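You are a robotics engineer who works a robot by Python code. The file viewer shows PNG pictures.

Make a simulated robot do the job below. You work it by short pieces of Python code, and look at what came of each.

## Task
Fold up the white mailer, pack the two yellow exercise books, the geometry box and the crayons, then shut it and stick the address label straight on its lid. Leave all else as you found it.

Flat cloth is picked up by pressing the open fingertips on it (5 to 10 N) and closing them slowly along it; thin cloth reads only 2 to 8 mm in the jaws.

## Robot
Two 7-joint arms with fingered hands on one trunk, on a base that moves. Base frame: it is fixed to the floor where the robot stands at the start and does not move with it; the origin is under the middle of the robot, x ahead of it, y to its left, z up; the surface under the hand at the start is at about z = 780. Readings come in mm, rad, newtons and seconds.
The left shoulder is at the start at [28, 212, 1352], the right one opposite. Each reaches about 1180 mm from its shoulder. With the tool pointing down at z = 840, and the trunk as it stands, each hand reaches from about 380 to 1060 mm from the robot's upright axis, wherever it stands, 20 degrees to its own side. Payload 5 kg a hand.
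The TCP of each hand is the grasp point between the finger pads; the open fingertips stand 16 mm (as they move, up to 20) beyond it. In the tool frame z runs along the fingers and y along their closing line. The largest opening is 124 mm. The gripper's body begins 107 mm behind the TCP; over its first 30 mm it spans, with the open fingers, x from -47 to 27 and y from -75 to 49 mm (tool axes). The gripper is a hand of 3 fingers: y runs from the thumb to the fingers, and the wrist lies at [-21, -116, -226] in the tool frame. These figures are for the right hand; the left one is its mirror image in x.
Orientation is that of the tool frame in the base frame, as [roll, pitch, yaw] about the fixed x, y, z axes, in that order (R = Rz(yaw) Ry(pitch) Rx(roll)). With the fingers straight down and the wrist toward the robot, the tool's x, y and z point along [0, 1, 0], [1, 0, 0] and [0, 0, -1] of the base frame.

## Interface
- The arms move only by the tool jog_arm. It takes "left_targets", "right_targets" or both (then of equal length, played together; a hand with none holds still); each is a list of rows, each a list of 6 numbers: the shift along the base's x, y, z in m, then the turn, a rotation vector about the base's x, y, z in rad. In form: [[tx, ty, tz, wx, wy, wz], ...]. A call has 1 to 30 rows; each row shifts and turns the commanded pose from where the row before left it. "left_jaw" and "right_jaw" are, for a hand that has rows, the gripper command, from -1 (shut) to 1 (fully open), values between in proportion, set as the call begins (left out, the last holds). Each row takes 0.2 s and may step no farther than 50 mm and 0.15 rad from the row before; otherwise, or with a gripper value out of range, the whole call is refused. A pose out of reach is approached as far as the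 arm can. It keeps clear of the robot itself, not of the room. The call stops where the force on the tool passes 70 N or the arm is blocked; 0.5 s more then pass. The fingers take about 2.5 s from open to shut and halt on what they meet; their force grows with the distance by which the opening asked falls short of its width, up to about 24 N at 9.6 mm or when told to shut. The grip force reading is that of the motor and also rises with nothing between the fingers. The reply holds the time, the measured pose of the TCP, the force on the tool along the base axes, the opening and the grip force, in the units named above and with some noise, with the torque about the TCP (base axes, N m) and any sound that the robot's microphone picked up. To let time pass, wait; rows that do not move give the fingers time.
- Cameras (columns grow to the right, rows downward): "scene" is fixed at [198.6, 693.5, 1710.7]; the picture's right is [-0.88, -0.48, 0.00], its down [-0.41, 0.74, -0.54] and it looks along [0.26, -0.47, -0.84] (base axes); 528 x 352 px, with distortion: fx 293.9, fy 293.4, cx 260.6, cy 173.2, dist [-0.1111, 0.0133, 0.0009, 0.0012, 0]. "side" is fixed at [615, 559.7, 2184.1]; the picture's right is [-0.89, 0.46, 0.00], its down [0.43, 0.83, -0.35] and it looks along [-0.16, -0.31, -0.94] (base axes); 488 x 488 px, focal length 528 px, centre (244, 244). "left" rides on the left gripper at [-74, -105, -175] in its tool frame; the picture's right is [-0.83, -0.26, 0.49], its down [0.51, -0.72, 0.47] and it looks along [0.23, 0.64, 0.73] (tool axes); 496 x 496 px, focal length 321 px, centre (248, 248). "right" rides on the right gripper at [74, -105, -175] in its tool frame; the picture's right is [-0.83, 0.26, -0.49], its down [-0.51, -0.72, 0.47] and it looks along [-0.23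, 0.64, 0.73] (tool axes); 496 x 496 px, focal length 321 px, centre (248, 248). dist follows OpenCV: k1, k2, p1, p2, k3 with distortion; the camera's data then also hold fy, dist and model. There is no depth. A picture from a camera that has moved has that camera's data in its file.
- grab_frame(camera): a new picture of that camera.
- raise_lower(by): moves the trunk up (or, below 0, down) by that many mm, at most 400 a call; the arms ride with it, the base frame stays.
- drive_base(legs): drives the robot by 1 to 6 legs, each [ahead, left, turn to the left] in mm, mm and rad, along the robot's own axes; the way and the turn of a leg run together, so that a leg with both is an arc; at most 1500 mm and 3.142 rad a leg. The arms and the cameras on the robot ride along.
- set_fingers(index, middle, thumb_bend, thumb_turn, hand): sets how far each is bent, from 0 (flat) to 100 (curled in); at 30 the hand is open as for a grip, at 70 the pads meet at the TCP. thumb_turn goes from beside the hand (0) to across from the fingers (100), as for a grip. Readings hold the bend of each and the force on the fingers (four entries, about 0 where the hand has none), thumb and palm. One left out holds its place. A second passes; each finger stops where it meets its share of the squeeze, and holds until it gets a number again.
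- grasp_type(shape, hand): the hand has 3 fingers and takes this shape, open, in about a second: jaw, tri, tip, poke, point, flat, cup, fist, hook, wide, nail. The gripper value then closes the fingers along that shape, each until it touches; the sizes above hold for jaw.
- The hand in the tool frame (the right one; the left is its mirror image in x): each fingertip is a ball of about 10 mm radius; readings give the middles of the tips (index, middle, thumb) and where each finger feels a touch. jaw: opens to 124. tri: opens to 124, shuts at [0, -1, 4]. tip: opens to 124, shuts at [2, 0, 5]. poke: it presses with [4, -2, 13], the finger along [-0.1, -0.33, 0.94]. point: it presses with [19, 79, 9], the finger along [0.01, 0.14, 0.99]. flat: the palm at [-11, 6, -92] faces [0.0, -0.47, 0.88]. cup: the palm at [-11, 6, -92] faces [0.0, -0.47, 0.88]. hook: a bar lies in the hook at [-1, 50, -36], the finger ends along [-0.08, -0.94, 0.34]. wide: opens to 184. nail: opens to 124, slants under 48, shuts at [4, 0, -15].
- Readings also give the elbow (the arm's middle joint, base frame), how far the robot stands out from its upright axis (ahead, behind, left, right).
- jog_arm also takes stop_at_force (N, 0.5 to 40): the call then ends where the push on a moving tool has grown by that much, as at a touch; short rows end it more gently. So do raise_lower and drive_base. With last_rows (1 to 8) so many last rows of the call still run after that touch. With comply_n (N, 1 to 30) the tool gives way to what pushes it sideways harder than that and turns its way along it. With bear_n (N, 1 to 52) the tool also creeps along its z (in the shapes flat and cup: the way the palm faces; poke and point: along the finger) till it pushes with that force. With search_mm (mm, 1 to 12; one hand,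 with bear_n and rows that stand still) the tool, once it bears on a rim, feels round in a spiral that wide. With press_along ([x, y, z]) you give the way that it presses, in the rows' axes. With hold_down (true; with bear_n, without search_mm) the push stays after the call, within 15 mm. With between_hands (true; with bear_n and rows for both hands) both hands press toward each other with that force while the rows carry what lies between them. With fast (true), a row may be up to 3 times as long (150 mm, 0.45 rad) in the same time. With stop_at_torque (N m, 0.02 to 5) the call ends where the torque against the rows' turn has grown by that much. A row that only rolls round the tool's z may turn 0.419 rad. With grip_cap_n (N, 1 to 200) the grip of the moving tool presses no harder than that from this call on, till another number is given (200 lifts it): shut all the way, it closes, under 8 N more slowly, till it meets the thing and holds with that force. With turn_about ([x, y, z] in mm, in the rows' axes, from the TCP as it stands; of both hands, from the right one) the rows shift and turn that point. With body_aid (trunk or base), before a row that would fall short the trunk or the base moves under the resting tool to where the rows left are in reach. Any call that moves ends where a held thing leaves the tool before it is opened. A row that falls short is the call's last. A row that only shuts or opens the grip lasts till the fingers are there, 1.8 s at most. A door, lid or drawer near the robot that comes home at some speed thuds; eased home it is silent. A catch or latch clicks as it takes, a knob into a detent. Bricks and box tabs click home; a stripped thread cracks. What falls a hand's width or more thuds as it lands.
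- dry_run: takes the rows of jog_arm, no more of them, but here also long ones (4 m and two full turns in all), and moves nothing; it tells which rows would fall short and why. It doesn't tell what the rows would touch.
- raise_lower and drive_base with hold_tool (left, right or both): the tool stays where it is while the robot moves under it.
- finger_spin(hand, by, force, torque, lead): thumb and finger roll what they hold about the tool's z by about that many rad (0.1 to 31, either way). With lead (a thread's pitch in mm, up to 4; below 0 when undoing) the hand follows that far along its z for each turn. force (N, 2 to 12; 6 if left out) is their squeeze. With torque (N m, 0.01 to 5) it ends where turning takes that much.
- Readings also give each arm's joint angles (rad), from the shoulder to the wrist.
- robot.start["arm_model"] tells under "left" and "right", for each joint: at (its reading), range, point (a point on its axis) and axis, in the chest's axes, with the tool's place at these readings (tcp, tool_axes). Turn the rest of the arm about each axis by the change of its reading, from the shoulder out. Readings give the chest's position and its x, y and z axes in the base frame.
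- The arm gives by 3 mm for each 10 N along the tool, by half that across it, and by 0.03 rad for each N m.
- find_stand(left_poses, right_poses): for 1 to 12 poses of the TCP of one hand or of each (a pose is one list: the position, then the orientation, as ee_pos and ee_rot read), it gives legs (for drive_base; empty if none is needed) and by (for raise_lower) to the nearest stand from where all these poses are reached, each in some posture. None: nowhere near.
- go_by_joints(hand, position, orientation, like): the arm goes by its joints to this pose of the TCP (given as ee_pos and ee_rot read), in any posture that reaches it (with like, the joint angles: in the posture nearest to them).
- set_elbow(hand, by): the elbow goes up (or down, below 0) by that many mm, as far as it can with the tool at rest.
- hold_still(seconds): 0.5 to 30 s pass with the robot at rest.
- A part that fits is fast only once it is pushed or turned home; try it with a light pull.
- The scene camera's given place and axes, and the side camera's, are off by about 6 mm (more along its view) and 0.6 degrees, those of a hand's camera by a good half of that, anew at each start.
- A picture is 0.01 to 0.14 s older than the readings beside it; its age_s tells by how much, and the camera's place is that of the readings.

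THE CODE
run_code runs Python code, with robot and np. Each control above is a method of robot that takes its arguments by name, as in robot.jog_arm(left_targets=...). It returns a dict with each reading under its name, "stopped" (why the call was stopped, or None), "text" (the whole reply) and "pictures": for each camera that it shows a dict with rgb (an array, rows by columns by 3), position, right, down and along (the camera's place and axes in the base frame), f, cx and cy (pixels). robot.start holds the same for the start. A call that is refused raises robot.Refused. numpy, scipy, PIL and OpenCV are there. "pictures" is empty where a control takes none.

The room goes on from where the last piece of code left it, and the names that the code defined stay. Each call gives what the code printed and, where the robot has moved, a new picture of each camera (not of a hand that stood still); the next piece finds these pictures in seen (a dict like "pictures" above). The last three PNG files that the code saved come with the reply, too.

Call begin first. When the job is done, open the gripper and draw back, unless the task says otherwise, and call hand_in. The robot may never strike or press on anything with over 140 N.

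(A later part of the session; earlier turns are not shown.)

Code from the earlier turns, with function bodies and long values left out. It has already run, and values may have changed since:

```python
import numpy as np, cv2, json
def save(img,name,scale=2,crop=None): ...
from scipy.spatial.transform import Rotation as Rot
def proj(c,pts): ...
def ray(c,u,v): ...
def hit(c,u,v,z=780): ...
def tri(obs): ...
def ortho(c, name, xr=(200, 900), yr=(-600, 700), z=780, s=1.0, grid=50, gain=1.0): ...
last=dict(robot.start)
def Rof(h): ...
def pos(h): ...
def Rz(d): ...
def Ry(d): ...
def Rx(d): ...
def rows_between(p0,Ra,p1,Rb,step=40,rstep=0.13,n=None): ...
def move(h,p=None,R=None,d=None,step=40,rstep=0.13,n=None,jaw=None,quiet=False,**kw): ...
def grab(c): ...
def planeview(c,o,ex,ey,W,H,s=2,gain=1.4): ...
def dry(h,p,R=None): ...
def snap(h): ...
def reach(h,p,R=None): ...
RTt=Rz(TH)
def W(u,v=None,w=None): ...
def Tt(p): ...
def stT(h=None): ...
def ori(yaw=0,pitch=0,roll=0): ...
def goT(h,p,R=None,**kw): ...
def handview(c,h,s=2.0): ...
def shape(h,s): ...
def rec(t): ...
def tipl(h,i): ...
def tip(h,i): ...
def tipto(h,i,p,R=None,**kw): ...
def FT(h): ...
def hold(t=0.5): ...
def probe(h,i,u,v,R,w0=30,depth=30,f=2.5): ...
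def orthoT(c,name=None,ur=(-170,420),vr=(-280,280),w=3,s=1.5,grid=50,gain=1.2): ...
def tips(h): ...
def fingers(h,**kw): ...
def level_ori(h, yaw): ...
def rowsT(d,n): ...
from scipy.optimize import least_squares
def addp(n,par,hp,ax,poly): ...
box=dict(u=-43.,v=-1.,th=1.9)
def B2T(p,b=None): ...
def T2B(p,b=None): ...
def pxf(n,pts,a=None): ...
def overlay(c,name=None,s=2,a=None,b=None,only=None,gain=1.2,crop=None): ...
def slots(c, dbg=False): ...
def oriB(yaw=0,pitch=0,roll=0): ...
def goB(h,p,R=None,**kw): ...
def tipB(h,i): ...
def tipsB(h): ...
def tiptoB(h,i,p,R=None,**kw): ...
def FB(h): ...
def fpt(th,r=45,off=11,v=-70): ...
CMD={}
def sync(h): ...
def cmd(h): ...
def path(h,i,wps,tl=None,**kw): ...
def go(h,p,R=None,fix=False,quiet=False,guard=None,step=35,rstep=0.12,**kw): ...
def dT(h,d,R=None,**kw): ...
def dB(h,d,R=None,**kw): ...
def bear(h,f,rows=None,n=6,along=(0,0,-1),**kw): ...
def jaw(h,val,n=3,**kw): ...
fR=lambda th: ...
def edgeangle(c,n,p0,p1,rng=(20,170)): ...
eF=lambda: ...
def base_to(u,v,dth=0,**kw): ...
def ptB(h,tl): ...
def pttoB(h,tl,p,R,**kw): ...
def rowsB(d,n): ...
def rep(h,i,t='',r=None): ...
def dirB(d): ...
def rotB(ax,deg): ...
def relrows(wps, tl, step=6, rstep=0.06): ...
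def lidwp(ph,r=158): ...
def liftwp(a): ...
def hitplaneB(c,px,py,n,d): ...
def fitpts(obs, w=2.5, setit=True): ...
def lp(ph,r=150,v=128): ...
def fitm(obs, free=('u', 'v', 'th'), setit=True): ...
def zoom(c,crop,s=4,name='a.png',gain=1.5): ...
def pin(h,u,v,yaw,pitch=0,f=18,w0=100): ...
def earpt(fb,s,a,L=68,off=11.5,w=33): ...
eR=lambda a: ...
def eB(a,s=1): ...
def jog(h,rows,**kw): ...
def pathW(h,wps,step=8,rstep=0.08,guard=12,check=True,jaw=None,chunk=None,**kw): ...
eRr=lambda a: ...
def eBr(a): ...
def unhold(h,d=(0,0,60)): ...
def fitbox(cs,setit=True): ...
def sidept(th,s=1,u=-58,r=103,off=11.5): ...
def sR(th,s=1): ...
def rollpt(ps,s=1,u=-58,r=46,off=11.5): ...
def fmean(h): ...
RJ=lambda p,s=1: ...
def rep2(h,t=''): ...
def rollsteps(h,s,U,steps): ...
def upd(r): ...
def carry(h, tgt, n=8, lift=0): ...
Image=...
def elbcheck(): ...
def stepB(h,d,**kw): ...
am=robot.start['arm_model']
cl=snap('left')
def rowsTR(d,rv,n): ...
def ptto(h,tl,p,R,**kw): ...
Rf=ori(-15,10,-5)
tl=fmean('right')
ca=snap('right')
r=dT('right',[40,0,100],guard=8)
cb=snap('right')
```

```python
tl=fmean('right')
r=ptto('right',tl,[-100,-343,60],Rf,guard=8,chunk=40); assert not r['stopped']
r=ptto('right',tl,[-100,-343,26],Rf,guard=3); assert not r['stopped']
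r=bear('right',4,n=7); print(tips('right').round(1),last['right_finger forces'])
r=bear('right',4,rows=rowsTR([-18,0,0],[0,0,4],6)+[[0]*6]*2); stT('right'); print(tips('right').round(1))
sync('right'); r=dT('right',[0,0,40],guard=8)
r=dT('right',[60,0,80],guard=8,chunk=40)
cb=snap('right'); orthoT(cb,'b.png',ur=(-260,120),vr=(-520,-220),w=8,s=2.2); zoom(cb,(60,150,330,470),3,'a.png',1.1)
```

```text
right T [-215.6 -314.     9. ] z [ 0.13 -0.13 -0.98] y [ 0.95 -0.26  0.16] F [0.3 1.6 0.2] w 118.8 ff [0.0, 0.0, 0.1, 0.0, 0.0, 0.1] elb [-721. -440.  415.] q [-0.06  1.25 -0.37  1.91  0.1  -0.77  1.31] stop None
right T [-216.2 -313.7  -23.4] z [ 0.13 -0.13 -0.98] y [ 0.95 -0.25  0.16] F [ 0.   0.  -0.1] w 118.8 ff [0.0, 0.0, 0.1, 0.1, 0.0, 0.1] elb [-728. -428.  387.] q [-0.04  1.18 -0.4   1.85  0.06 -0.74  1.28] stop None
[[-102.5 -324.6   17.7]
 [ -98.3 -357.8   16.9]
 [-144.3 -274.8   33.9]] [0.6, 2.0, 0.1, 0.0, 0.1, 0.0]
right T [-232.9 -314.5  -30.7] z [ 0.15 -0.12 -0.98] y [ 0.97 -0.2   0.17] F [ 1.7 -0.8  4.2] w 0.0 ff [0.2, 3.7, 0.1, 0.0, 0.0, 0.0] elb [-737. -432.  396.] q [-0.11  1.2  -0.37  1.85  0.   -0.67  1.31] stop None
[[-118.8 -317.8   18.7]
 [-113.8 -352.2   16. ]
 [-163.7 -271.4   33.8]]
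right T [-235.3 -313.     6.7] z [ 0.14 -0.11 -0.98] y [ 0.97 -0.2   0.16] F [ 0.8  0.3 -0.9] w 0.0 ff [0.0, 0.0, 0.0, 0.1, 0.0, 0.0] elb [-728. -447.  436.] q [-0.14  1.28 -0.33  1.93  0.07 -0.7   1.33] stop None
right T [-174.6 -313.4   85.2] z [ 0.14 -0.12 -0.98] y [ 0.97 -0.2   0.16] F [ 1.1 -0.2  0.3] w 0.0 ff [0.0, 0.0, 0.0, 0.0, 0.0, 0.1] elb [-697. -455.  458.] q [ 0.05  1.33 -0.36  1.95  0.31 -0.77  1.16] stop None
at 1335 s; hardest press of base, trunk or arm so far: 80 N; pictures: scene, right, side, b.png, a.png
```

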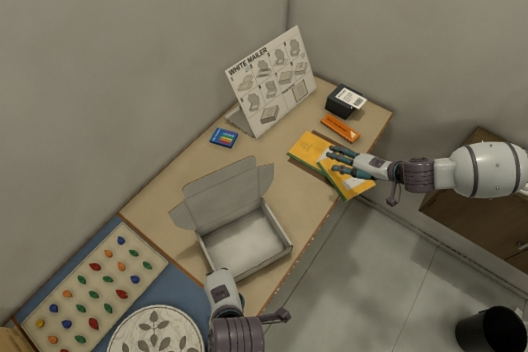

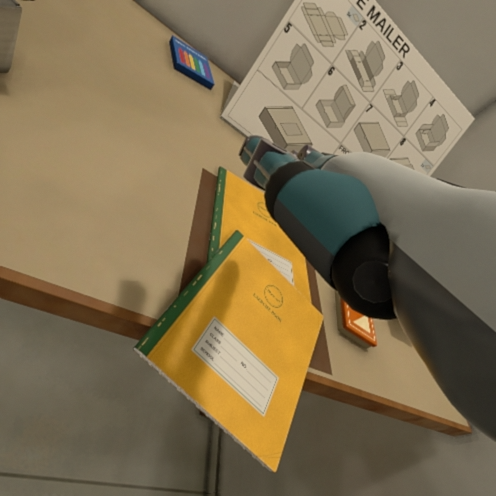

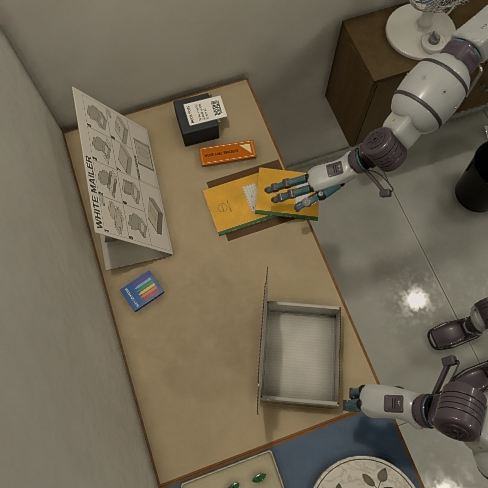

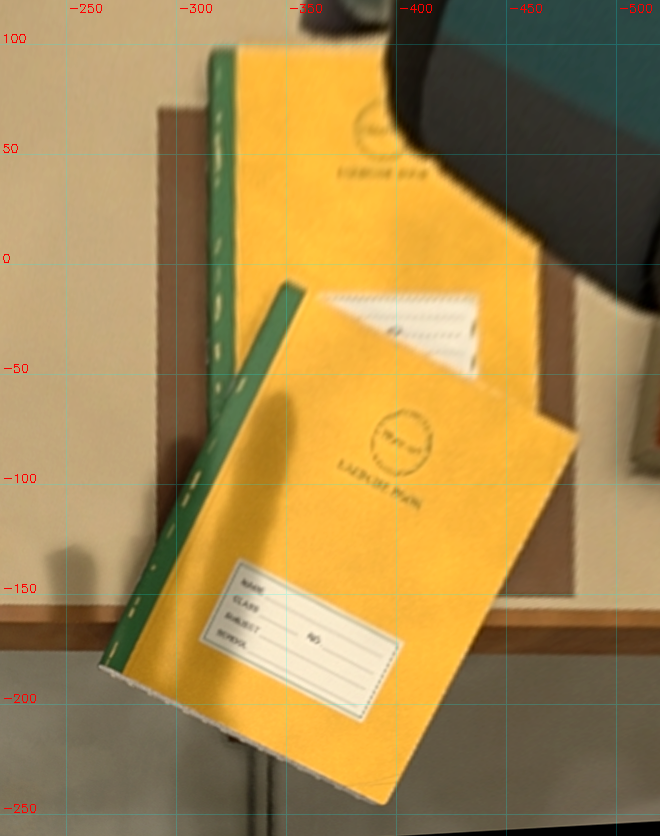

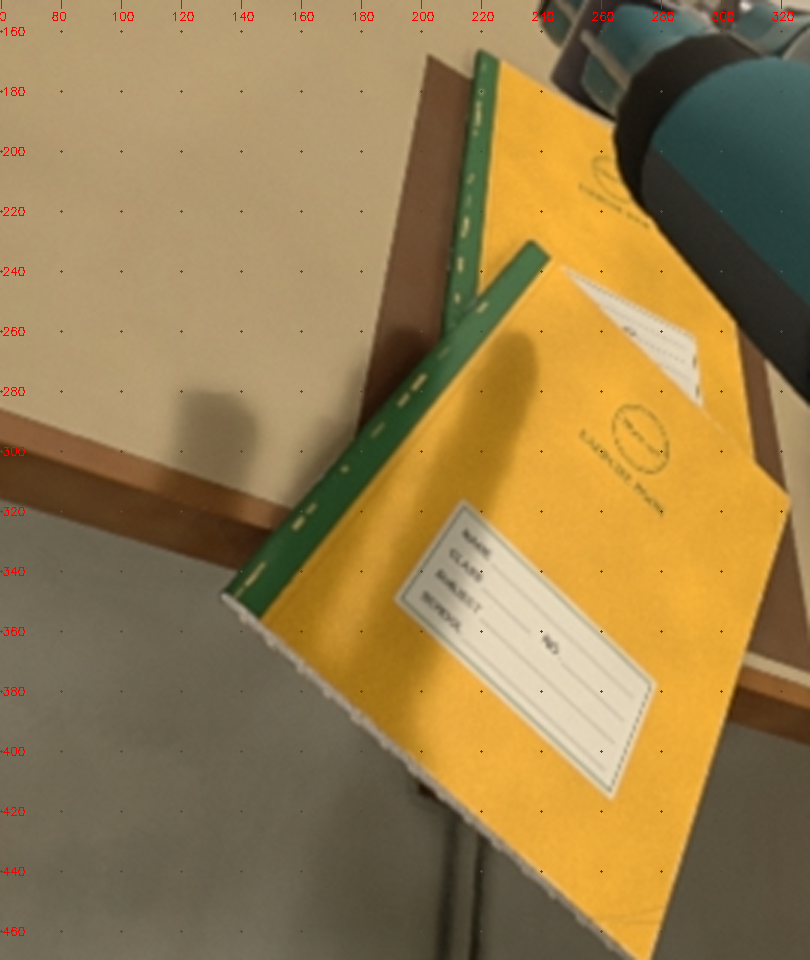

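```python
BL,BW,BT=182,149,6
def fitrect(obs,L,Wd,x0,free=(0,1,2,3,4,5),prior=None):
    # obs: (cam,px,py,(a,b)) with a along length, b to the left, from the centre of the top face. x=(u,v,w,yaw,pitch,roll)
    def un(x):
        y=np.array(x0,float); y[list(free)]=x; return y
    def pt(y,q): return y[:3]+Rz(y[3])@Ry(y[4])@Rx(y[5])@np.array([q[0]*L/2,q[1]*Wd/2,0])
    def f(x):
        y=un(x); o=[]
        for c,px,py,q in obs: o+=list(proj(c,W(pt(y,q)))-np.array([px,py]))
        return np.array(o)
    s=least_squares(f,np.array(x0,float)[list(free)]); y=un(s.x); print('rect',y.round(1),'res',s.fun.round(1)); return y
bk=fitrect([(cb,236.5,229.5,(1,1)),(cb,322.5,315,(1,-1)),(cb,134,347.5,(-1,1)),(cb,275,471,(-1,-1))],BL,BW,[-130,-370,8,-26,0,0])
def FK(h,q,chest=None):
    m=am[h]; cp=np.array(last['chest position'],float) if chest is None else chest[0]; ca=np.array(last['chest axes'],float).T if chest is None else chest[1]
    Rr=np.eye(3); t=np.zeros(3); pts=[]
    for i in range(7):
        p=np.array(m['point'][i]); a=np.array(m['axis'][i]); a=a/np.linalg.norm(a)
        pts.append(Rr@p+t)
        Ri=Rot.from_rotvec(a*(q[i]-m['at'][i])).as_matrix()
        t=t+Rr@(p-Ri@p); Rr=Rr@Ri
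    tcp=Rr@np.array(m['tcp'])+t; Rt=Rr@np.array(m['tool_axes']).T
    return cp+ca@tcp, ca@Rt, [cp+ca@p for p in pts]
q=np.array(last['right_joint angles']); p_,R_,pts=FK('right',q); print(p_-pos('right'),np.degrees(Rot.from_matrix(R_@Rof('right').T).as_rotvec()),pts[3]-last['right_elbow'])
def IK(h,p,R,q0,elb=None,we=0.05,chest=None):
    rg=np.array(am[h]['range'])
    def f(q):
        a,b,pts=FK(h,q,chest); o=list(a-p)+list(300*Rot.from_matrix(b@R.T).as_rotvec())+list(0.3*(q-q0))
        if elb is not None: o+=list(we*(Tt(pts[3])-elb))
        return np.array(o)
    s=least_squares(f,np.clip(q0,rg[:,0]+0.06,rg[:,1]-0.06),bounds=(rg[:,0]+0.05,rg[:,1]-0.05)); a,b,pts=FK(h,s.x,chest)
    return s.x,dict(err=round(float(np.linalg.norm(a-p)),1),rerr=round(float(np.degrees(np.linalg.norm(Rot.from_matrix(b@R.T).as_rotvec()))),1),elbow=Tt(pts[3]).round(0),wrist=Tt(pts[5]).round(0))
def up(yaw,down=0,bank=0):
    # thumb on top, tool z heading yaw (T frame), pointing down by 'down'
    M=np.array([[0,0,1],[-1,0,0],[0,-1,0]],float)
    return RTt@Rz(yaw)@Ry(down)@Rx(bank)@M
print(np.linalg.det(up(0)), RTt.T@up(0,30)[:,2])
for q7 in (-2,2.5):
    q0=q.copy(); q0[6]=q7
    a,b=IK('right',W([-200,-345,0]),up(-37,-4),q0); print(a.round(2),b)
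    a2,b=IK('right',W(B2T([0,-50,95])),up(55,35),a); print(a2.round(2),b)
    a2,b=IK('right',W(B2T([0,-60,50])),up(55,65),a2); print(a2.round(2),b)
```

```text
rect [-130.  -372.7    7.3  -25.4   -3.4    1.4] res [-0.3 -0.1  0.2 -0.   0.2 -0.1 -0.1  0.1]
[-0.69692823  1.04194911  0.4941277 ] [-0.01429697 -0.01924158  0.0860513 ] [-1.2958938   3.32468573 -0.91507823]
0.9999999999999998 [ 0.8660254  0.        -0.5      ]
[-0.04  0.85 -0.35  1.8  -0.38 -1.   -1.56] {'err': 0.0, 'rerr': 0.0, 'elbow': array([-757., -340.,  259.]), 'wrist': array([-373., -188.,  100.])}
[ 1.96  0.67 -2.52  1.71  1.46 -0.43 -2.95] {'err': 12.3, 'rerr': 5.4, 'elbow': array([-332., -264.,  636.]), 'wrist': array([-124.,  -42.,  313.])}
[ 1.85  0.49 -2.38  1.54  1.57 -1.   -2.95] {'err': 22.5, 'rerr': 9.0, 'elbow': array([-286., -189.,  599.]), 'wrist': array([-75.,  60., 298.])}
[ 0.18 -0.26  0.75  1.8  -0.03 -0.63  2.95] {'err': 0.0, 'rerr': 0.0, 'elbow': array([-700.,  111.,  116.]), 'wrist': array([-373., -188.,  100.])}
[ 0.58  0.03  0.14  1.62  0.26 -1.86  2.15] {'err': 0.0, 'rerr': 0.0, 'elbow': array([-503.,   -5.,  158.]), 'wrist': array([-94., -61., 319.])}
[ 0.83  0.39 -0.58  1.39  0.53 -1.96  2.63] {'err': 0.0, 'rerr': 0.0, 'elbow': array([-425., -147.,  243.]), 'wrist': array([-25.,  34., 303.])}
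at 1335 s; hardest press of base, trunk or arm so far: 80 N; pictures: none, as the robot has not moved
```

```python
M2=np.array([[0,0,1],[1,0,0],[0,1,0]],float)
def dn(yaw,down=0,bank=0): return RTt@Rz(yaw)@Ry(down)@Rx(bank)@M2
def bkpt(bk,a,b=0,c=0): return bk[:3]+Rz(bk[3])@Ry(bk[4])@Rx(bk[5])@np.array([a-BL/2,b,c-BT/2])
Rk=dn(*bk[3:]); pk=bkpt(bk,24,4); print(pk)
for pp in (pk,bkpt(bk,-50,4)):
    print(IK('right',W(pp),Rk,q,elb=np.array([-700,-350,200])))
sync('right'); r=dT('right',[-40,30,20],guard=8,chunk=40)
shape('right','jaw'); hold(2.2); sync('right'); jaw('right',44/62-1,n=8); hold(0.5); sync('right')
print(dry('right',W(bkpt(bk,-60,4,60)),Rk))
```

```text
[-188.52002793 -340.38212197    0.49634376]
(array([ 0.24453669,  0.74007022, -0.79783762,  1.05277842, -1.7666926 , -1.65581009,  2.7474083 ]), {'err': 0.2, 'rerr': 0.0, 'elbow': array([-670., -293.,  216.]), 'wrist': array([-394., -264., -129.])})
(array([ 0.1760503 ,  0.80213595, -0.91578766,  1.19348212, -1.70482827, -1.79195634,  2.6618178 ]), {'err': 0.0, 'rerr': 0.0, 'elbow': array([-698., -314.,  232.]), 'wrist': array([-460., -232., -133.])})
right T [-214.2 -283.1  105.4] z [ 0.14 -0.11 -0.98] y [ 0.97 -0.2   0.16] F [0.3 0.1 0.1] w 0.0 ff [0.1, 0.1, 0.0, 0.0, 0.1, 0.0] elb [-698. -463.  512.] q [-0.08  1.45 -0.32  2.09  0.22 -0.82  1.36] stop None
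every row is in reach
right fingertips at the last pose, as now bent (base frame): [[80.0, 109.0, 869.0], [67.0, 90.0, 869.0], [79.0, 102.0, 805.0]]
at 1345 s; hardest press of base, trunk or arm so far: 80 N; pictures: scene, right, side
```

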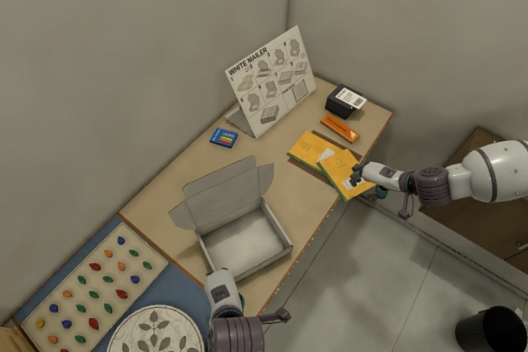

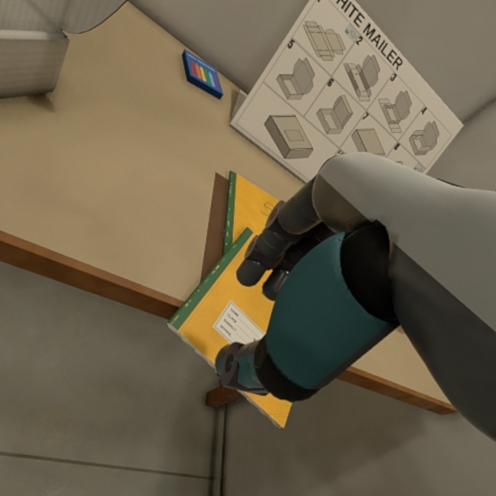

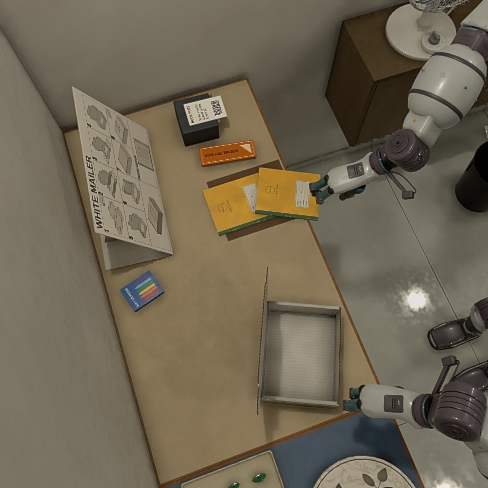

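```python
r=upd(robot.set_elbow(hand='right',by=-120)); hold(0.5); CMD.clear(); stT('right'); elbcheck()
r=upd(robot.raise_lower(by=-110,hold_tool='both')); print(r['stopped']); hold(0.5); CMD.clear(); stT(); elbcheck()
r=go('right',W(bkpt(bk,-60,4,90)),ori(-25,55),guard=8,chunk=40); assert not r['stopped']
r=go('right',W(bkpt(bk,-60,4,50)),Rk,guard=8,chunk=40); assert not r['stopped']
r=go('right',W(bkpt(bk,-45,4,0)),Rk,guard=6,fix=True); assert not r['stopped']
print(tips('right').round(1))
```

```text
right T [-214.2 -283.   105.8] z [ 0.14 -0.11 -0.98] y [ 0.97 -0.2   0.16] F [ 0.3  0.7 -0.3] w 43.6 ff [0.0, 0.1, 0.0, 0.0, 0.1, 0.0] elb [-764. -424.  390.] q [-0.24  1.14  0.04  2.09  0.34 -0.92  0.93] stop None
None
left T [-80.7 241.2 154.4] z [-0.    0.01 -1.  ] y [ 0.91 -0.42 -0.  ] F [ 0.5 -0.3 -0.3] w 36.7 ff [0.0, 0.0, 0.0, 0.0, 0.1, 0.0] elb [-375.  623.  146.] q [ 1.16  0.45 -0.72  2.1   0.58 -1.64  0.52] stop None
right T [-215.1 -282.5  107.7] z [ 0.14 -0.11 -0.98] y [ 0.97 -0.2   0.16] F [-0.2  0.1 -0.6] w 43.6 ff [0.0, 0.0, 0.0, 0.1, 0.0, 0.0] elb [-765. -440.  333.] q [-0.35  1.17  0.58  2.32  0.55 -1.03  0.86] stop None
right T [-269.1 -305.5   83.8] z [ 0.74 -0.35 -0.57] y [ 0.52 -0.24  0.82] F [-0.3  0.6 -0.1] w 43.6 ff [0.0, 0.0, 0.0, 0.0, 0.1, 0.1] elb [-932. -106.   83.] q [-0.21  0.2   0.52  2.29 -0.61 -0.24  1.05] stop None
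right T [-267.9 -306.1   43.3] z [ 0.9  -0.43  0.06] y [-0.06  0.    1.  ] F [-0.1 -0.3  0.7] w 43.6 ff [0.0, 0.0, 0.1, 0.0, 0.1, 0.0] elb [-875. -220.   97.] q [-0.14  0.49  0.11  1.8  -2.24 -1.15  2.67] stop None
right T [-251.  -311.8   -3.3] z [ 0.9  -0.42  0.06] y [-0.06  0.    1.  ] F [-0.1 -0.6 -0.5] w 43.6 ff [0.1, 0.0, 0.0, 0.1, 0.0, 0.1] elb [-844. -219.   80.] q [-0.06  0.49  0.05  1.64 -2.27 -1.22  2.73] stop None
[[-245.6 -306.8   28.2]
 [-255.7 -326.9   28.8]
 [-245.1 -313.8  -35.7]]
at 1365 s; hardest press of base, trunk or arm so far: 80 N; pictures: scene, right, side
```

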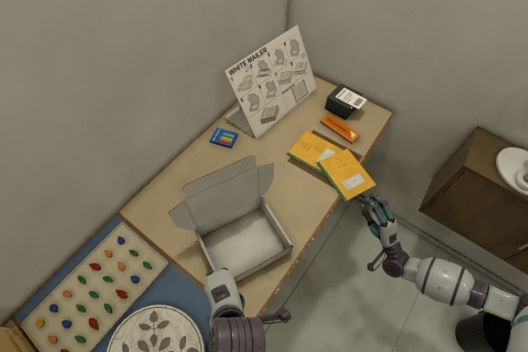

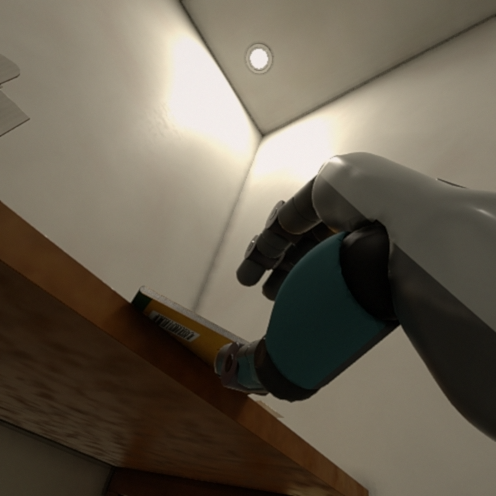

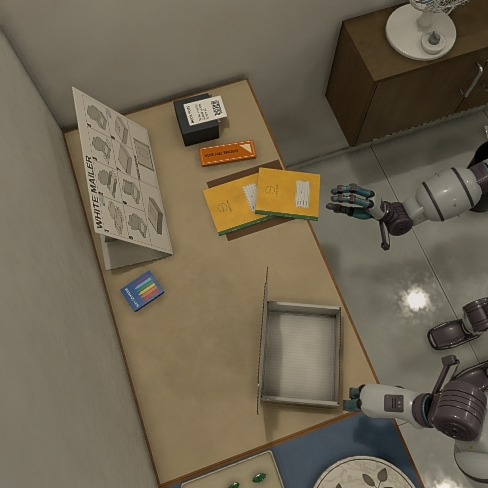

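```python
cr=snap('right'); print(proj(cr,W(np.array([bkpt(bk,0,BW/2,3),bkpt(bk,0,BW/2,-3),bkpt(bk,0,0,3)]))).round(1))
zoom(cr,(110,260,260,380),6,'a.png',1.5)
r=go('right',W(pk),Rk,guard=3,step=6,fix=True); assert not r['stopped']
jaw('right',-1,n=8); hold(0.5); stT('right'); print(tips('right').round(1),last['right_touch'])
```

```text
[[140.3 285.1]
 [136.3 291.8]
 [227.9 331.1]]
right T [-188.7 -339.    -0.9] z [ 0.9  -0.43  0.06] y [-0.07  0.01  1.  ] F [ 0.1 -0.3 -0.5] w 43.6 ff [0.1, 0.1, 0.0, 0.0, 0.0, 0.1] elb [-789. -229.   66.] q [ 0.08  0.52  0.04  1.54 -2.26 -1.17  2.75] stop None
right T [-188.8 -340.8    1.3] z [ 0.9  -0.43  0.07] y [-0.07  0.01  1.  ] F [-0.8 -2.6  4. ] w 0.0 ff [18.8, 7.5, 0.1, 0.0, 22.0, 0.0] elb [-789. -229.   66.] q [ 0.08  0.52  0.05  1.54 -2.26 -1.17  2.75] stop None
[[-180.4 -332.2   10.9]
 [-190.7 -356.4    9.9]
 [-185.3 -341.5  -10.1]] [[11.5, 1.2, 4.6], [-14.2, 0.7, 4.4], [1.1, -4.6, 2.1]]
at 1374 s; hardest press of base, trunk or arm so far: 80 N; pictures: scene, right, side, a.png
```

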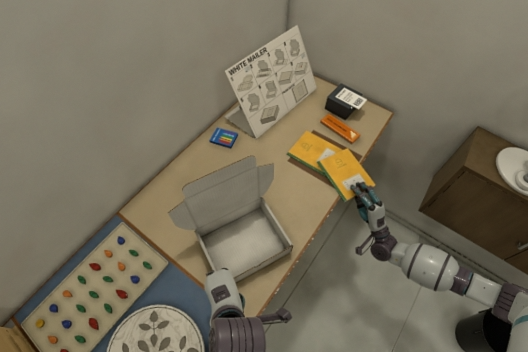

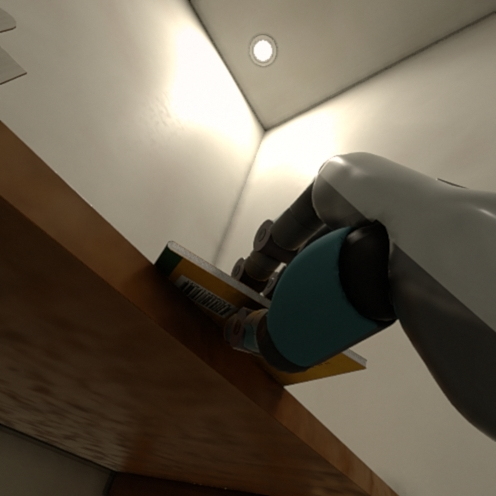

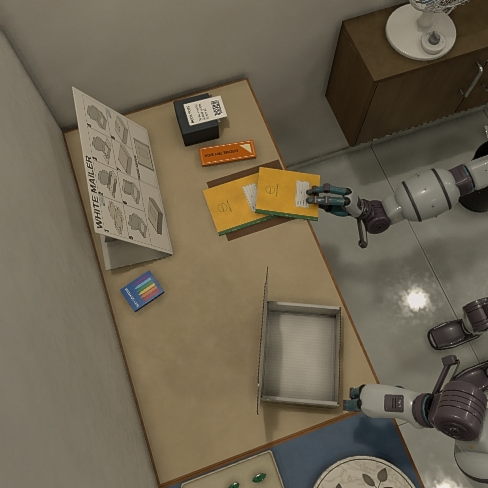

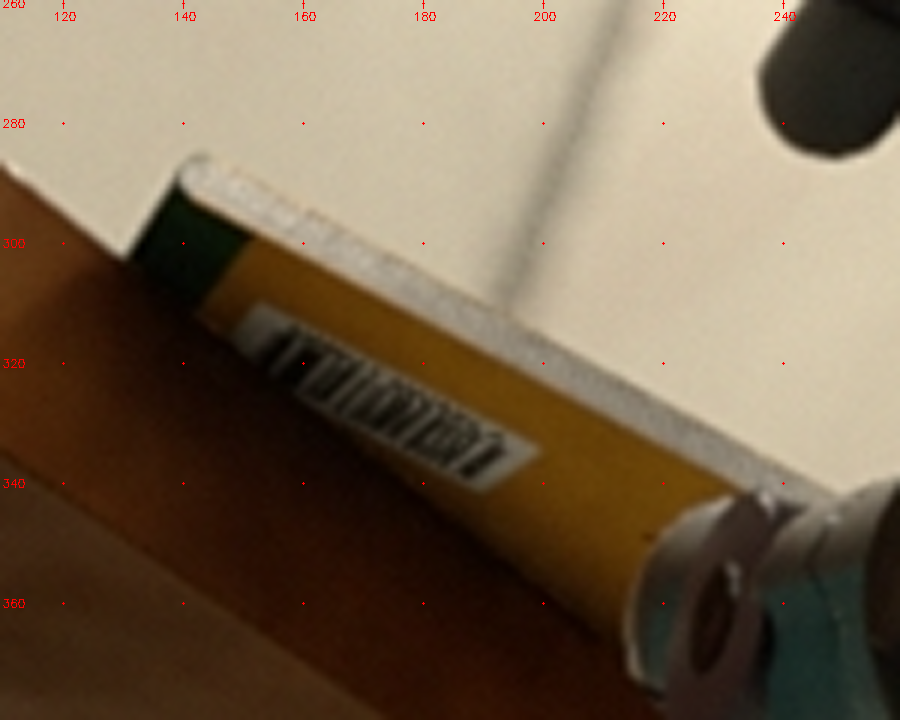

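```python
sync('right')
r=dT('right',[0,0,25],guard=8,step=4); assert not r['stopped']
r=dT('right',[0,0,75],guard=8,step=8); assert not r['stopped']
r=hold(1.0); print(FT('right'),last['right_touch'],last['right_finger forces'])
cr=snap('right'); save(cr,'a.png',2)
```

```text
right T [-187.9 -339.5   24.1] z [ 0.9  -0.43  0.06] y [-0.07  0.01  1.  ] F [-0.1 -0.3 -1.3] w 0.0 ff [15.5, 8.4, 0.0, 0.0, 24.9, 0.0] elb [-798. -230.   75.] q [ 0.05  0.52  0.08  1.61 -2.25 -1.12  2.72] stop None
right T [-187.5 -338.5   98.7] z [ 0.9  -0.43  0.06] y [-0.07  0.01  1.  ] F [ 0.9  0.2 -0.9] w 0.0 ff [16.3, 6.4, 0.0, 0.0, 23.8, 0.1] elb [-820. -243.   87.] q [-0.01  0.54  0.16  1.8  -2.16 -1.    2.62] stop None
[ 1.28946278  0.16518399 -0.9       ] [[7.2, 1.7, 4.3], [-14.0, -0.7, 2.7], [0.8, -5.0, 5.6]] [15.8, 5.5, 0.1, 0.0, 22.5, 0.0]
at 1381 s; hardest press of base, trunk or arm so far: 80 N; pictures: scene, right, side, a.png
```

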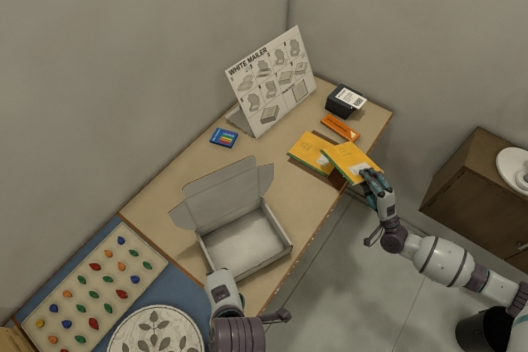

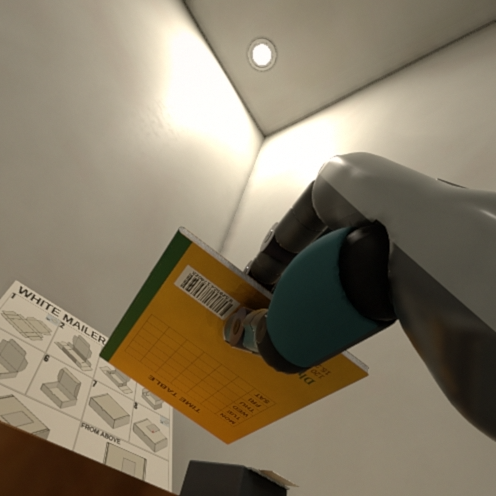

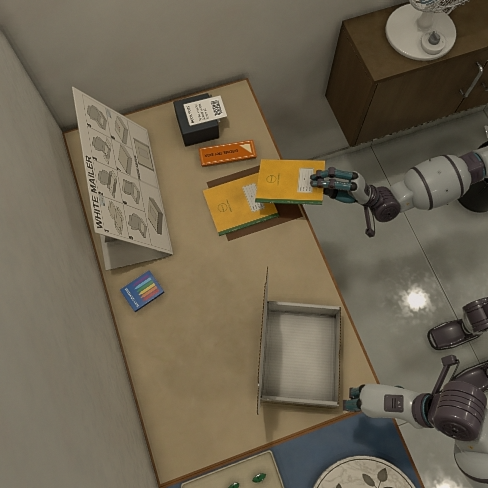

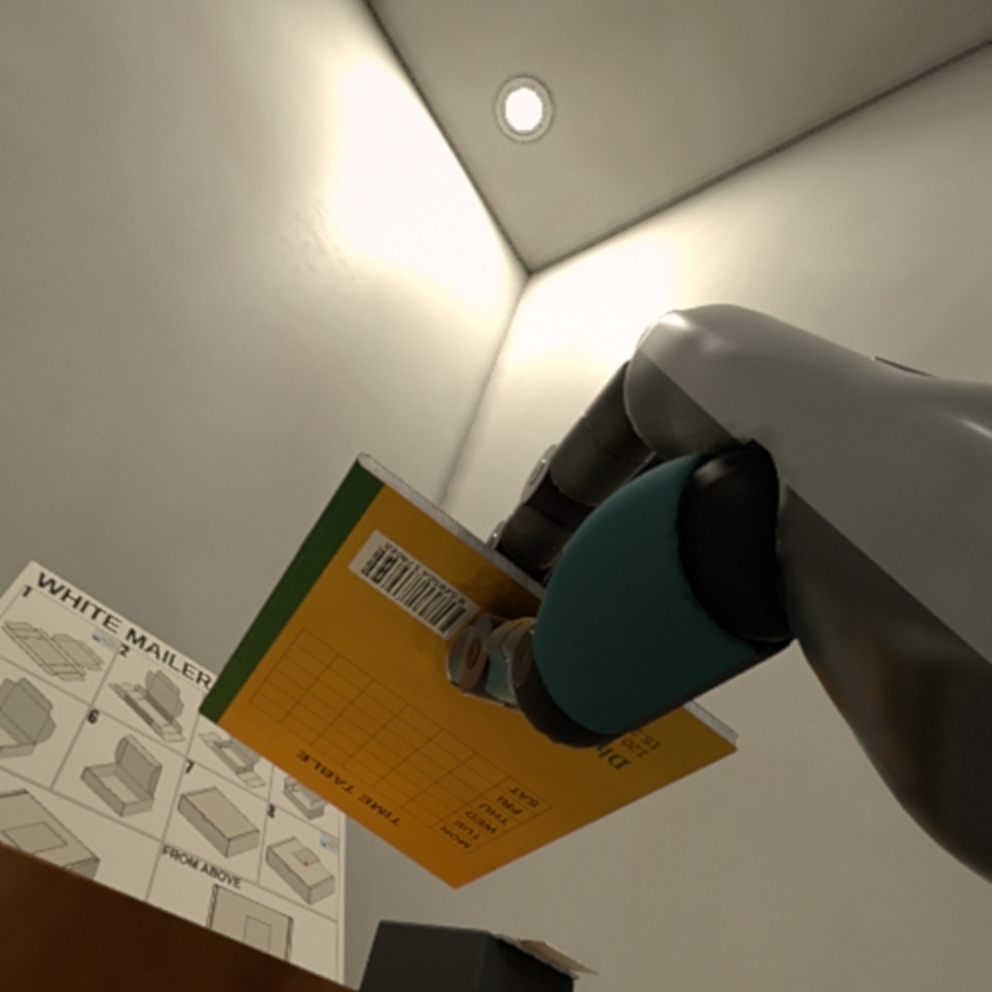

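```python
def bookcorners(c,init):
    # refine: yellow/green quad from underside view
    return init
def inhand(c,pts,x0=None):
    o=[(c,pts[0][0],pts[0][1],(-1,1)),(c,pts[1][0],pts[1][1],(1,1)),(c,pts[2][0],pts[2][1],(1,-1)),(c,pts[3][0],pts[3][1],(-1,-1))]
    Rt=RTt.T@c['R']@M2.T; e=Rot.from_matrix(Rt).as_euler('ZYX',degrees=True); p=Tt(c['tcp'])+Rt@np.array([65,0,-20])
    y=fitrect(o,BL,BW,[*p,e[0],e[1]+20,e[2]])
    Rb=Rz(y[3])@Ry(y[4])@Rx(y[5])
    rel=Rt.T@Rb; g=Rb.T@(Tt(c['tcp'])-y[:3])+np.array([BL/2,0,0])
    print('rel yaw,droop,bank',Rot.from_matrix(rel).as_euler('ZYX',degrees=True).round(1),'tcp in book (from near edge, left, above underside)',g.round(1))
    return y,rel,g
y,rel,g=inhand(cr,[(178.5,230.5),(99.5,356),(228,444),(368.5,373.5)])
hold(2.0); cr2=snap('right')
d=np.abs(cr2['rgb'].astype(float)-cr['rgb']).mean(2); Image.fromarray(np.clip(d*5,0,255).astype(np.uint8)).save('a.png')
```

```text
rect [-129.  -373.2   86.6  -25.6    7.8   11.2] res [-0.1  0.1  0.2 -0.  -0.4  0.   0.2 -0.1]
rel yaw,droop,bank [-0.3 11.5 10. ] tcp in book (from near edge, left, above underside) [22.2  6.4  1.6]
at 1383 s; hardest press of base, trunk or arm so far: 80 N; pictures: scene, side, a.png
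```

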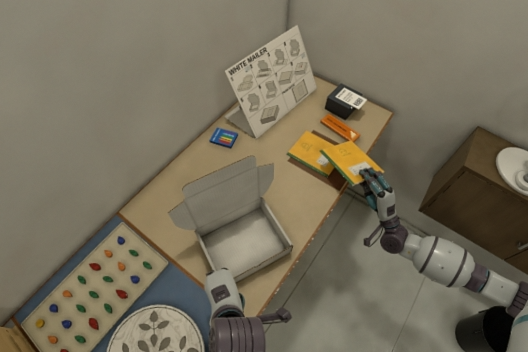

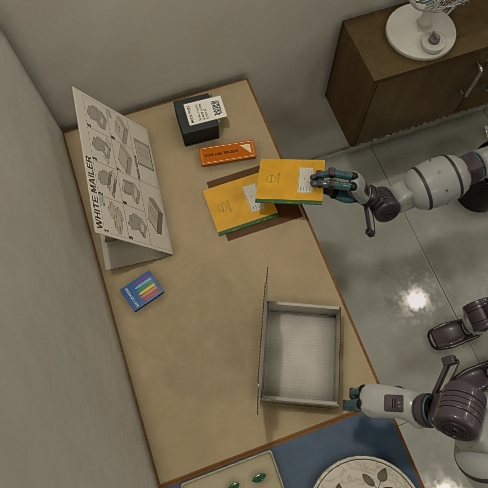

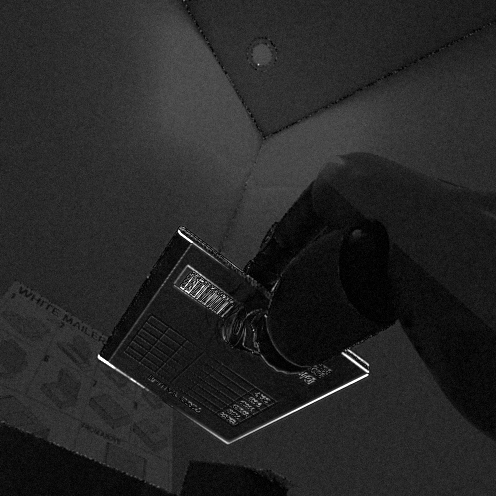

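```python
H=box['th']+90
wps=[(W([-190,-320,170]),dn(-15,12,-6)),(W([-190,-280,200]),dn(10,22,-8)),(W(B2T([-20,-290,200])),dn(H,25,-8)),(W(B2T([0,-60,195])),dn(H,28,-8))]
sync('right')
for p_,R_ in wps:
    r=pathW('right',[(p_,R_)],step=25,rstep=0.1,guard=None,chunk=90); stT('right'); assert not r['stopped']
hold(0.5); cr=snap('right'); save(cr,'a.png',2); cl=snap('left'); save(cl,'b.png',2)
```

```text
right T [-191.3 -321.8  168.7] z [ 0.95 -0.25 -0.21] y [0.23 0.04 0.97] F [ 0.2 -0.2 -1.1] w 0.0 ff [17.2, 6.8, 0.1, 0.0, 24.9, 0.1] elb [-877. -301.  162.] q [-0.23  0.67  0.38  2.1  -1.92 -0.56  2.51] stop None
right T [-190.7 -278.9  200. ] z [ 0.91  0.16 -0.38] y [0.34 0.21 0.92] F [ 1.1 -0.8  0. ] w 0.0 ff [16.8, 7.3, 0.0, 0.1, 25.1, 0.1] elb [-824. -434.  372.] q [-0.75  1.13  0.67  2.1  -2.03 -0.66  3.01] stop None
right hand would fall short: row 2, 3, 4, 5, 6, 7, 8, 9, 10 (row 2: joint 1, 7 at its end (1 is at the shoulder); short by 10.0 mm and 0.105 rad; another posture of the arm reaches the last pose; with body_aid the robot looks for a place from which the rows are in reach)
right fingertips at the last pose, as now bent (base frame): [[225.0, 213.0, 985.0], [242.0, 204.0, 987.0], [227.0, 200.0, 968.0]]
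Traceback (most recent call last):
  File "code124", line 5, in <module>
    r=pathW('right',[(p_,R_)],step=25,rstep=0.1,guard=None,chunk=90); stT('right'); assert not r['stopped']
  File "code67", line 16, in pathW
    if 'every row is in reach' not in t: print(t); raise RuntimeError('reach')
                                                   ^^^^^^^^^^^^^^^^^^^^^^^^^^^
RuntimeError: reach
at 1387 s; hardest press of base, trunk or arm so far: 80 N; pictures: scene, right, side
```

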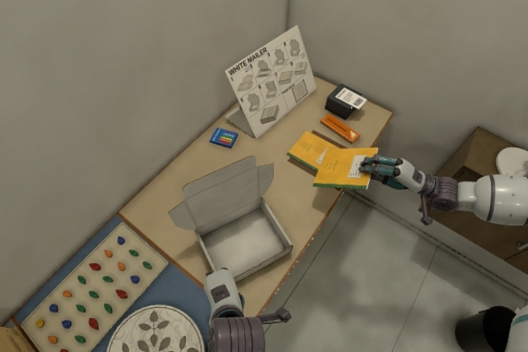

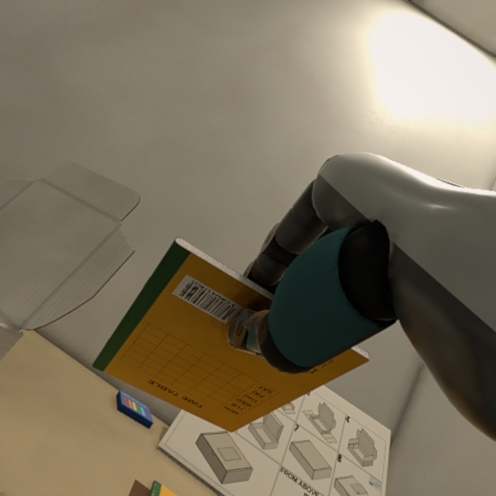

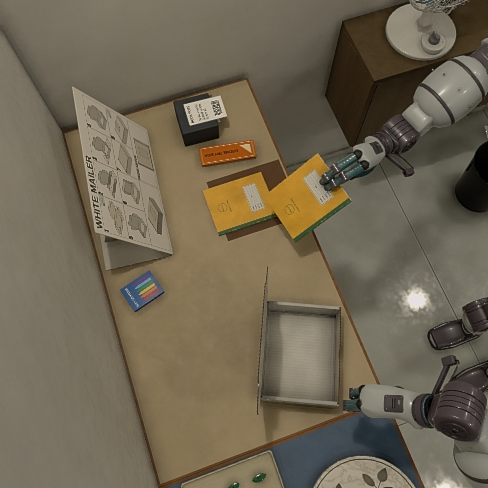

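```python
def drywps(h,wps):
    p0,Ra=cmd(h); rows=[]
    for p1,R in wps:
        rows+=rows_between(p0,Ra,p1,R,90,0.35); p0,Ra=p1,R
    print(len(rows)); return robot.dry_run(**{h+'_targets':rows[:30]})['text']
sync('right')
wps=[(W([-160,-320,220]),dn(-25,25,-6)),(W([-130,-320,240]),dn(-25,70,-3)),(W(B2T([-30,-290,250])),dn(H,70,0)),(W(B2T([0,-70,240])),dn(H,50,-4)),(W(B2T([0,-50,180])),dn(H,28,-8)),(W(B2T([0,-45,95])),dn(H,28,-8))]
print(drywps('right',wps))
```

```text
16
right hand would fall short: row 13, 14, 15, 16 (row 13: joint 1, 5 at its end (1 is at the shoulder); short by 25.0 mm and 0.052 rad; another posture of the arm reaches the last pose; with body_aid the robot looks for a place from which the rows are in reach)
right fingertips at the last pose, as now bent (base frame): [[373.0, 408.0, 880.0], [390.0, 398.0, 882.0], [375.0, 394.0, 864.0]]
at 1387 s; hardest press of base, trunk or arm so far: 80 N; pictures: scene, side
```

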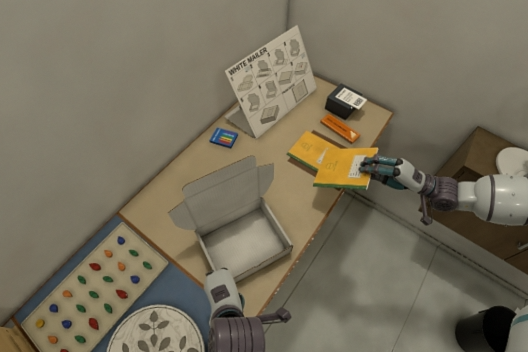

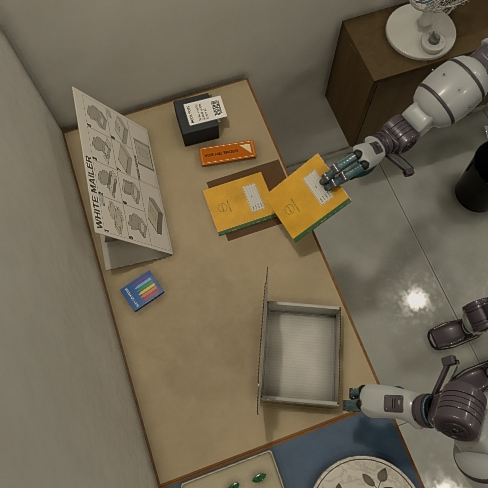

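```python
r=pathW('right',[(W([-130,-260,270]),dn(0,35,-4))],step=25,rstep=0.1,guard=None,chunk=90); hold(0.3); stT('right')
for k in range(3):
    q=np.array(last['right_joint angles'])
    if abs(q[5])<0.2: break
    q2=q.copy(); q2[5]=np.sign(q[5])*0.1
    _,R2,_=FK('right',q2)
    e=Rot.from_matrix(RTt.T@R2@M2.T).as_euler('ZYX',degrees=True); print('target',e.round(0))
    r=pathW('right',[(cmd('right')[0],R2)],step=25,rstep=0.1,guard=None,chunk=90); hold(0.3); stT('right')
```

```text
Traceback (most recent call last):
  File "code126", line 1, in <module>
    r=pathW('right',[(W([-130,-260,270]),dn(0,35,-4))],step=25,rstep=0.1,guard=None,chunk=90); hold(0.3); stT('right')
                                                                                               ~~~~^^^^^
  File "code12", line 9, in hold
    def hold(t=0.5): return upd(robot.hold_still(seconds=t))
                                ~~~~~~~~~~~~~~~~^^^^^^^^^^^
Refused: 0.3 is not a number from 0.5 to 30
at 1390 s; hardest press of base, trunk or arm so far: 80 N; pictures: scene, right, side
```

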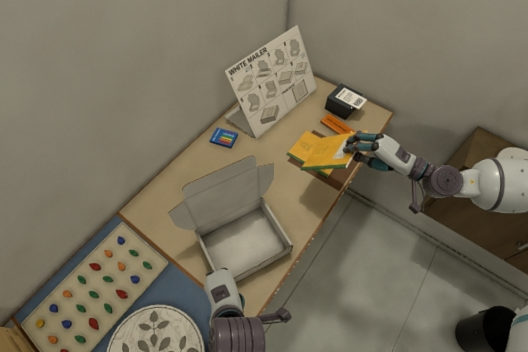

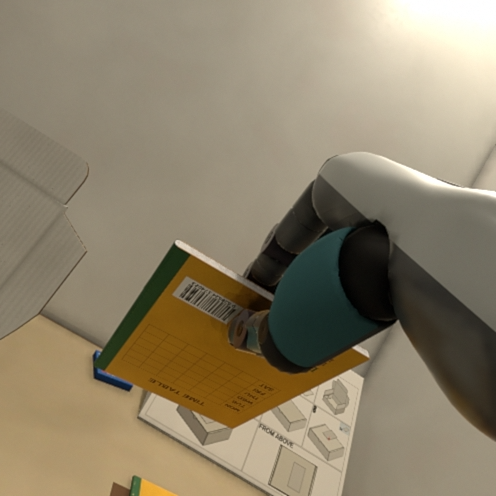

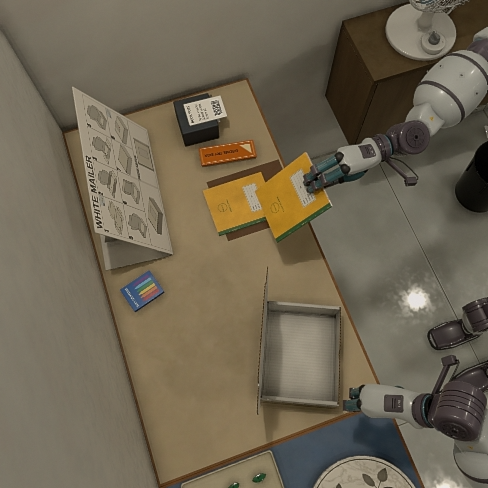

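```python
stT('right')
def straighten(h,tol=0.22):
    for k in range(3):
        q=np.array(last[h+'_joint angles'])
        if abs(q[5])<tol: break
        q2=q.copy(); q2[5]=np.sign(q[5])*0.1
        _,R2,_=FK(h,q2)
        e=Rot.from_matrix(RTt.T@R2@M2.T).as_euler('ZYX',degrees=True); print('target',e.round(0))
        r=pathW(h,[(cmd(h)[0],R2)],step=25,rstep=0.1,guard=None,chunk=90); hold(0.5); stT(h)
def flipwrist(h):
    q=np.array(last[h+'_joint angles']); q2=q.copy()
    q2[4]=q[4]-np.pi*np.sign(q[4]); q2[5]=-q[5]; q2[6]=q[6]-np.pi*np.sign(q[6])
    print('like',q2.round(2))
    r=upd(robot.go_by_joints(hand=h,position=list(last[h+'_ee_pos']),orientation=list(last[h+'_ee_rot']),like=list(q2)))
    print(r['stopped'],[l for l in r['text'].split('\n') if 'lean' in l]); hold(0.5); CMD.pop(h,None); stT(h)
straighten('right')
print([k for k in last if k.startswith('right')])
```

```text
right T [-128.7 -260.   269.5] z [ 0.82 -0.   -0.57] y [0.57 0.06 0.82] F [ 0.3 -0.5 -1.5] w 0.0 ff [16.5, 7.4, 0.1, 0.0, 24.5, 0.0] elb [-783. -450.  394.] q [-0.76  1.23  0.9   2.3  -0.78 -0.48  2.01] stop None
target [20. 45. -3.]
right T [-129.6 -260.6  268.8] z [ 0.67  0.24 -0.71] y [0.65 0.28 0.71] F [ 0.2 -0.4 -0.8] w 0.0 ff [15.4, 6.9, 0.0, 0.0, 23.0, 0.1] elb [-780. -449.  394.] q [-0.72  1.22  1.03  2.14 -0.74  0.11  2.05] stop None
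['right_ee_pos', 'right_ee_rot', 'right_contact_force', 'right_ft_torque', 'right_grip_width', 'right_grasp_force', 'right_shape', 'right_bend', 'right_finger forces', 'right_fingertips', 'right_joint angles', 'right_elbow', "right joints allow a turn about the tool's z of", 'right hand out of reach, approached as far as the arm can', 'right_mean force', 'right_touch', 'right_still pressing with']
at 1391 s; hardest press of base, trunk or arm so far: 80 N; pictures: scene, right, side
```

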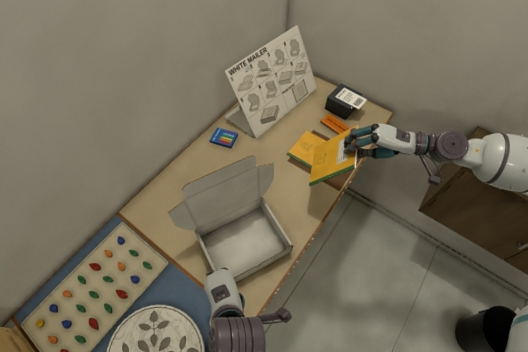

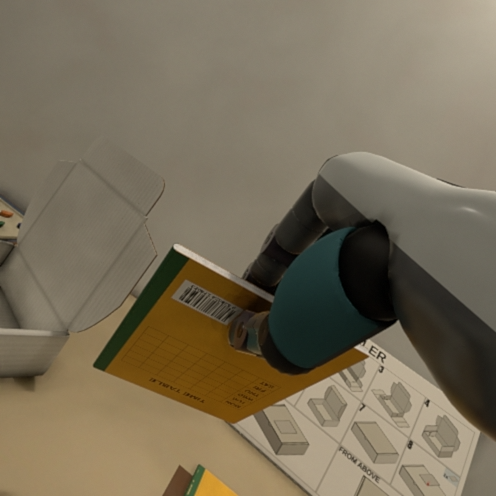

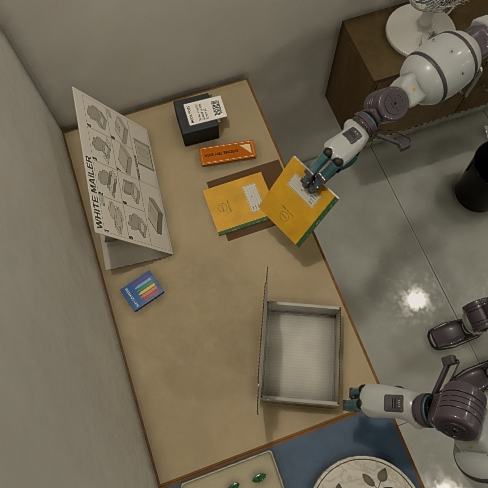

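```python
wps=[(W(B2T([-20,-280,250])),dn(H,42,-5)),(W(B2T([0,-60,220])),dn(H,35,-8))]
t=drywps('right',wps+[(W(B2T([0,-45,110])),dn(H,28,-8)),(W(B2T([0,-55,50])),dn(H,65,-4))]); print(t)
if 'every row is in reach' in t:
    for p_,R_ in wps:
        r=pathW('right',[(p_,R_)],step=25,rstep=0.1,guard=None,chunk=70); stT('right'); assert not r['stopped']
    hold(0.5); cr=snap('right'); save(cr,'a.png',2); cl=snap('left'); save(cl,'b.png',2)
```

```text
10
every row is in reach
right fingertips at the last pose, as now bent (base frame): [[369.0, 400.0, 829.0], [387.0, 391.0, 829.0], [366.0, 380.0, 822.0]]
right T [-124.8 -177.5  250.2] z [ 0.31  0.67 -0.67] y [0.21 0.64 0.74] F [ 0.   0.6 -1. ] w 0.0 ff [11.9, 8.3, 0.1, 0.0, 20.6, 0.1] elb [-636. -459.  378.] q [ 0.33  1.4  -0.01  1.74 -0.22  0.99  1.43] stop None
right T [-13.   13.3 221.2] z [ 0.35  0.74 -0.57] y [0.12 0.57 0.81] F [ 0.6 -0.  -1.9] w 0.0 ff [14.7, 7.2, 0.1, 0.1, 22.4, 0.0] elb [-503. -374.  223.] q [ 0.95  0.97 -0.51  1.7  -0.58  0.81  1.59] stop None
at 1400 s; hardest press of base, trunk or arm so far: 80 N; pictures: scene, right, side, a.png, b.png
```

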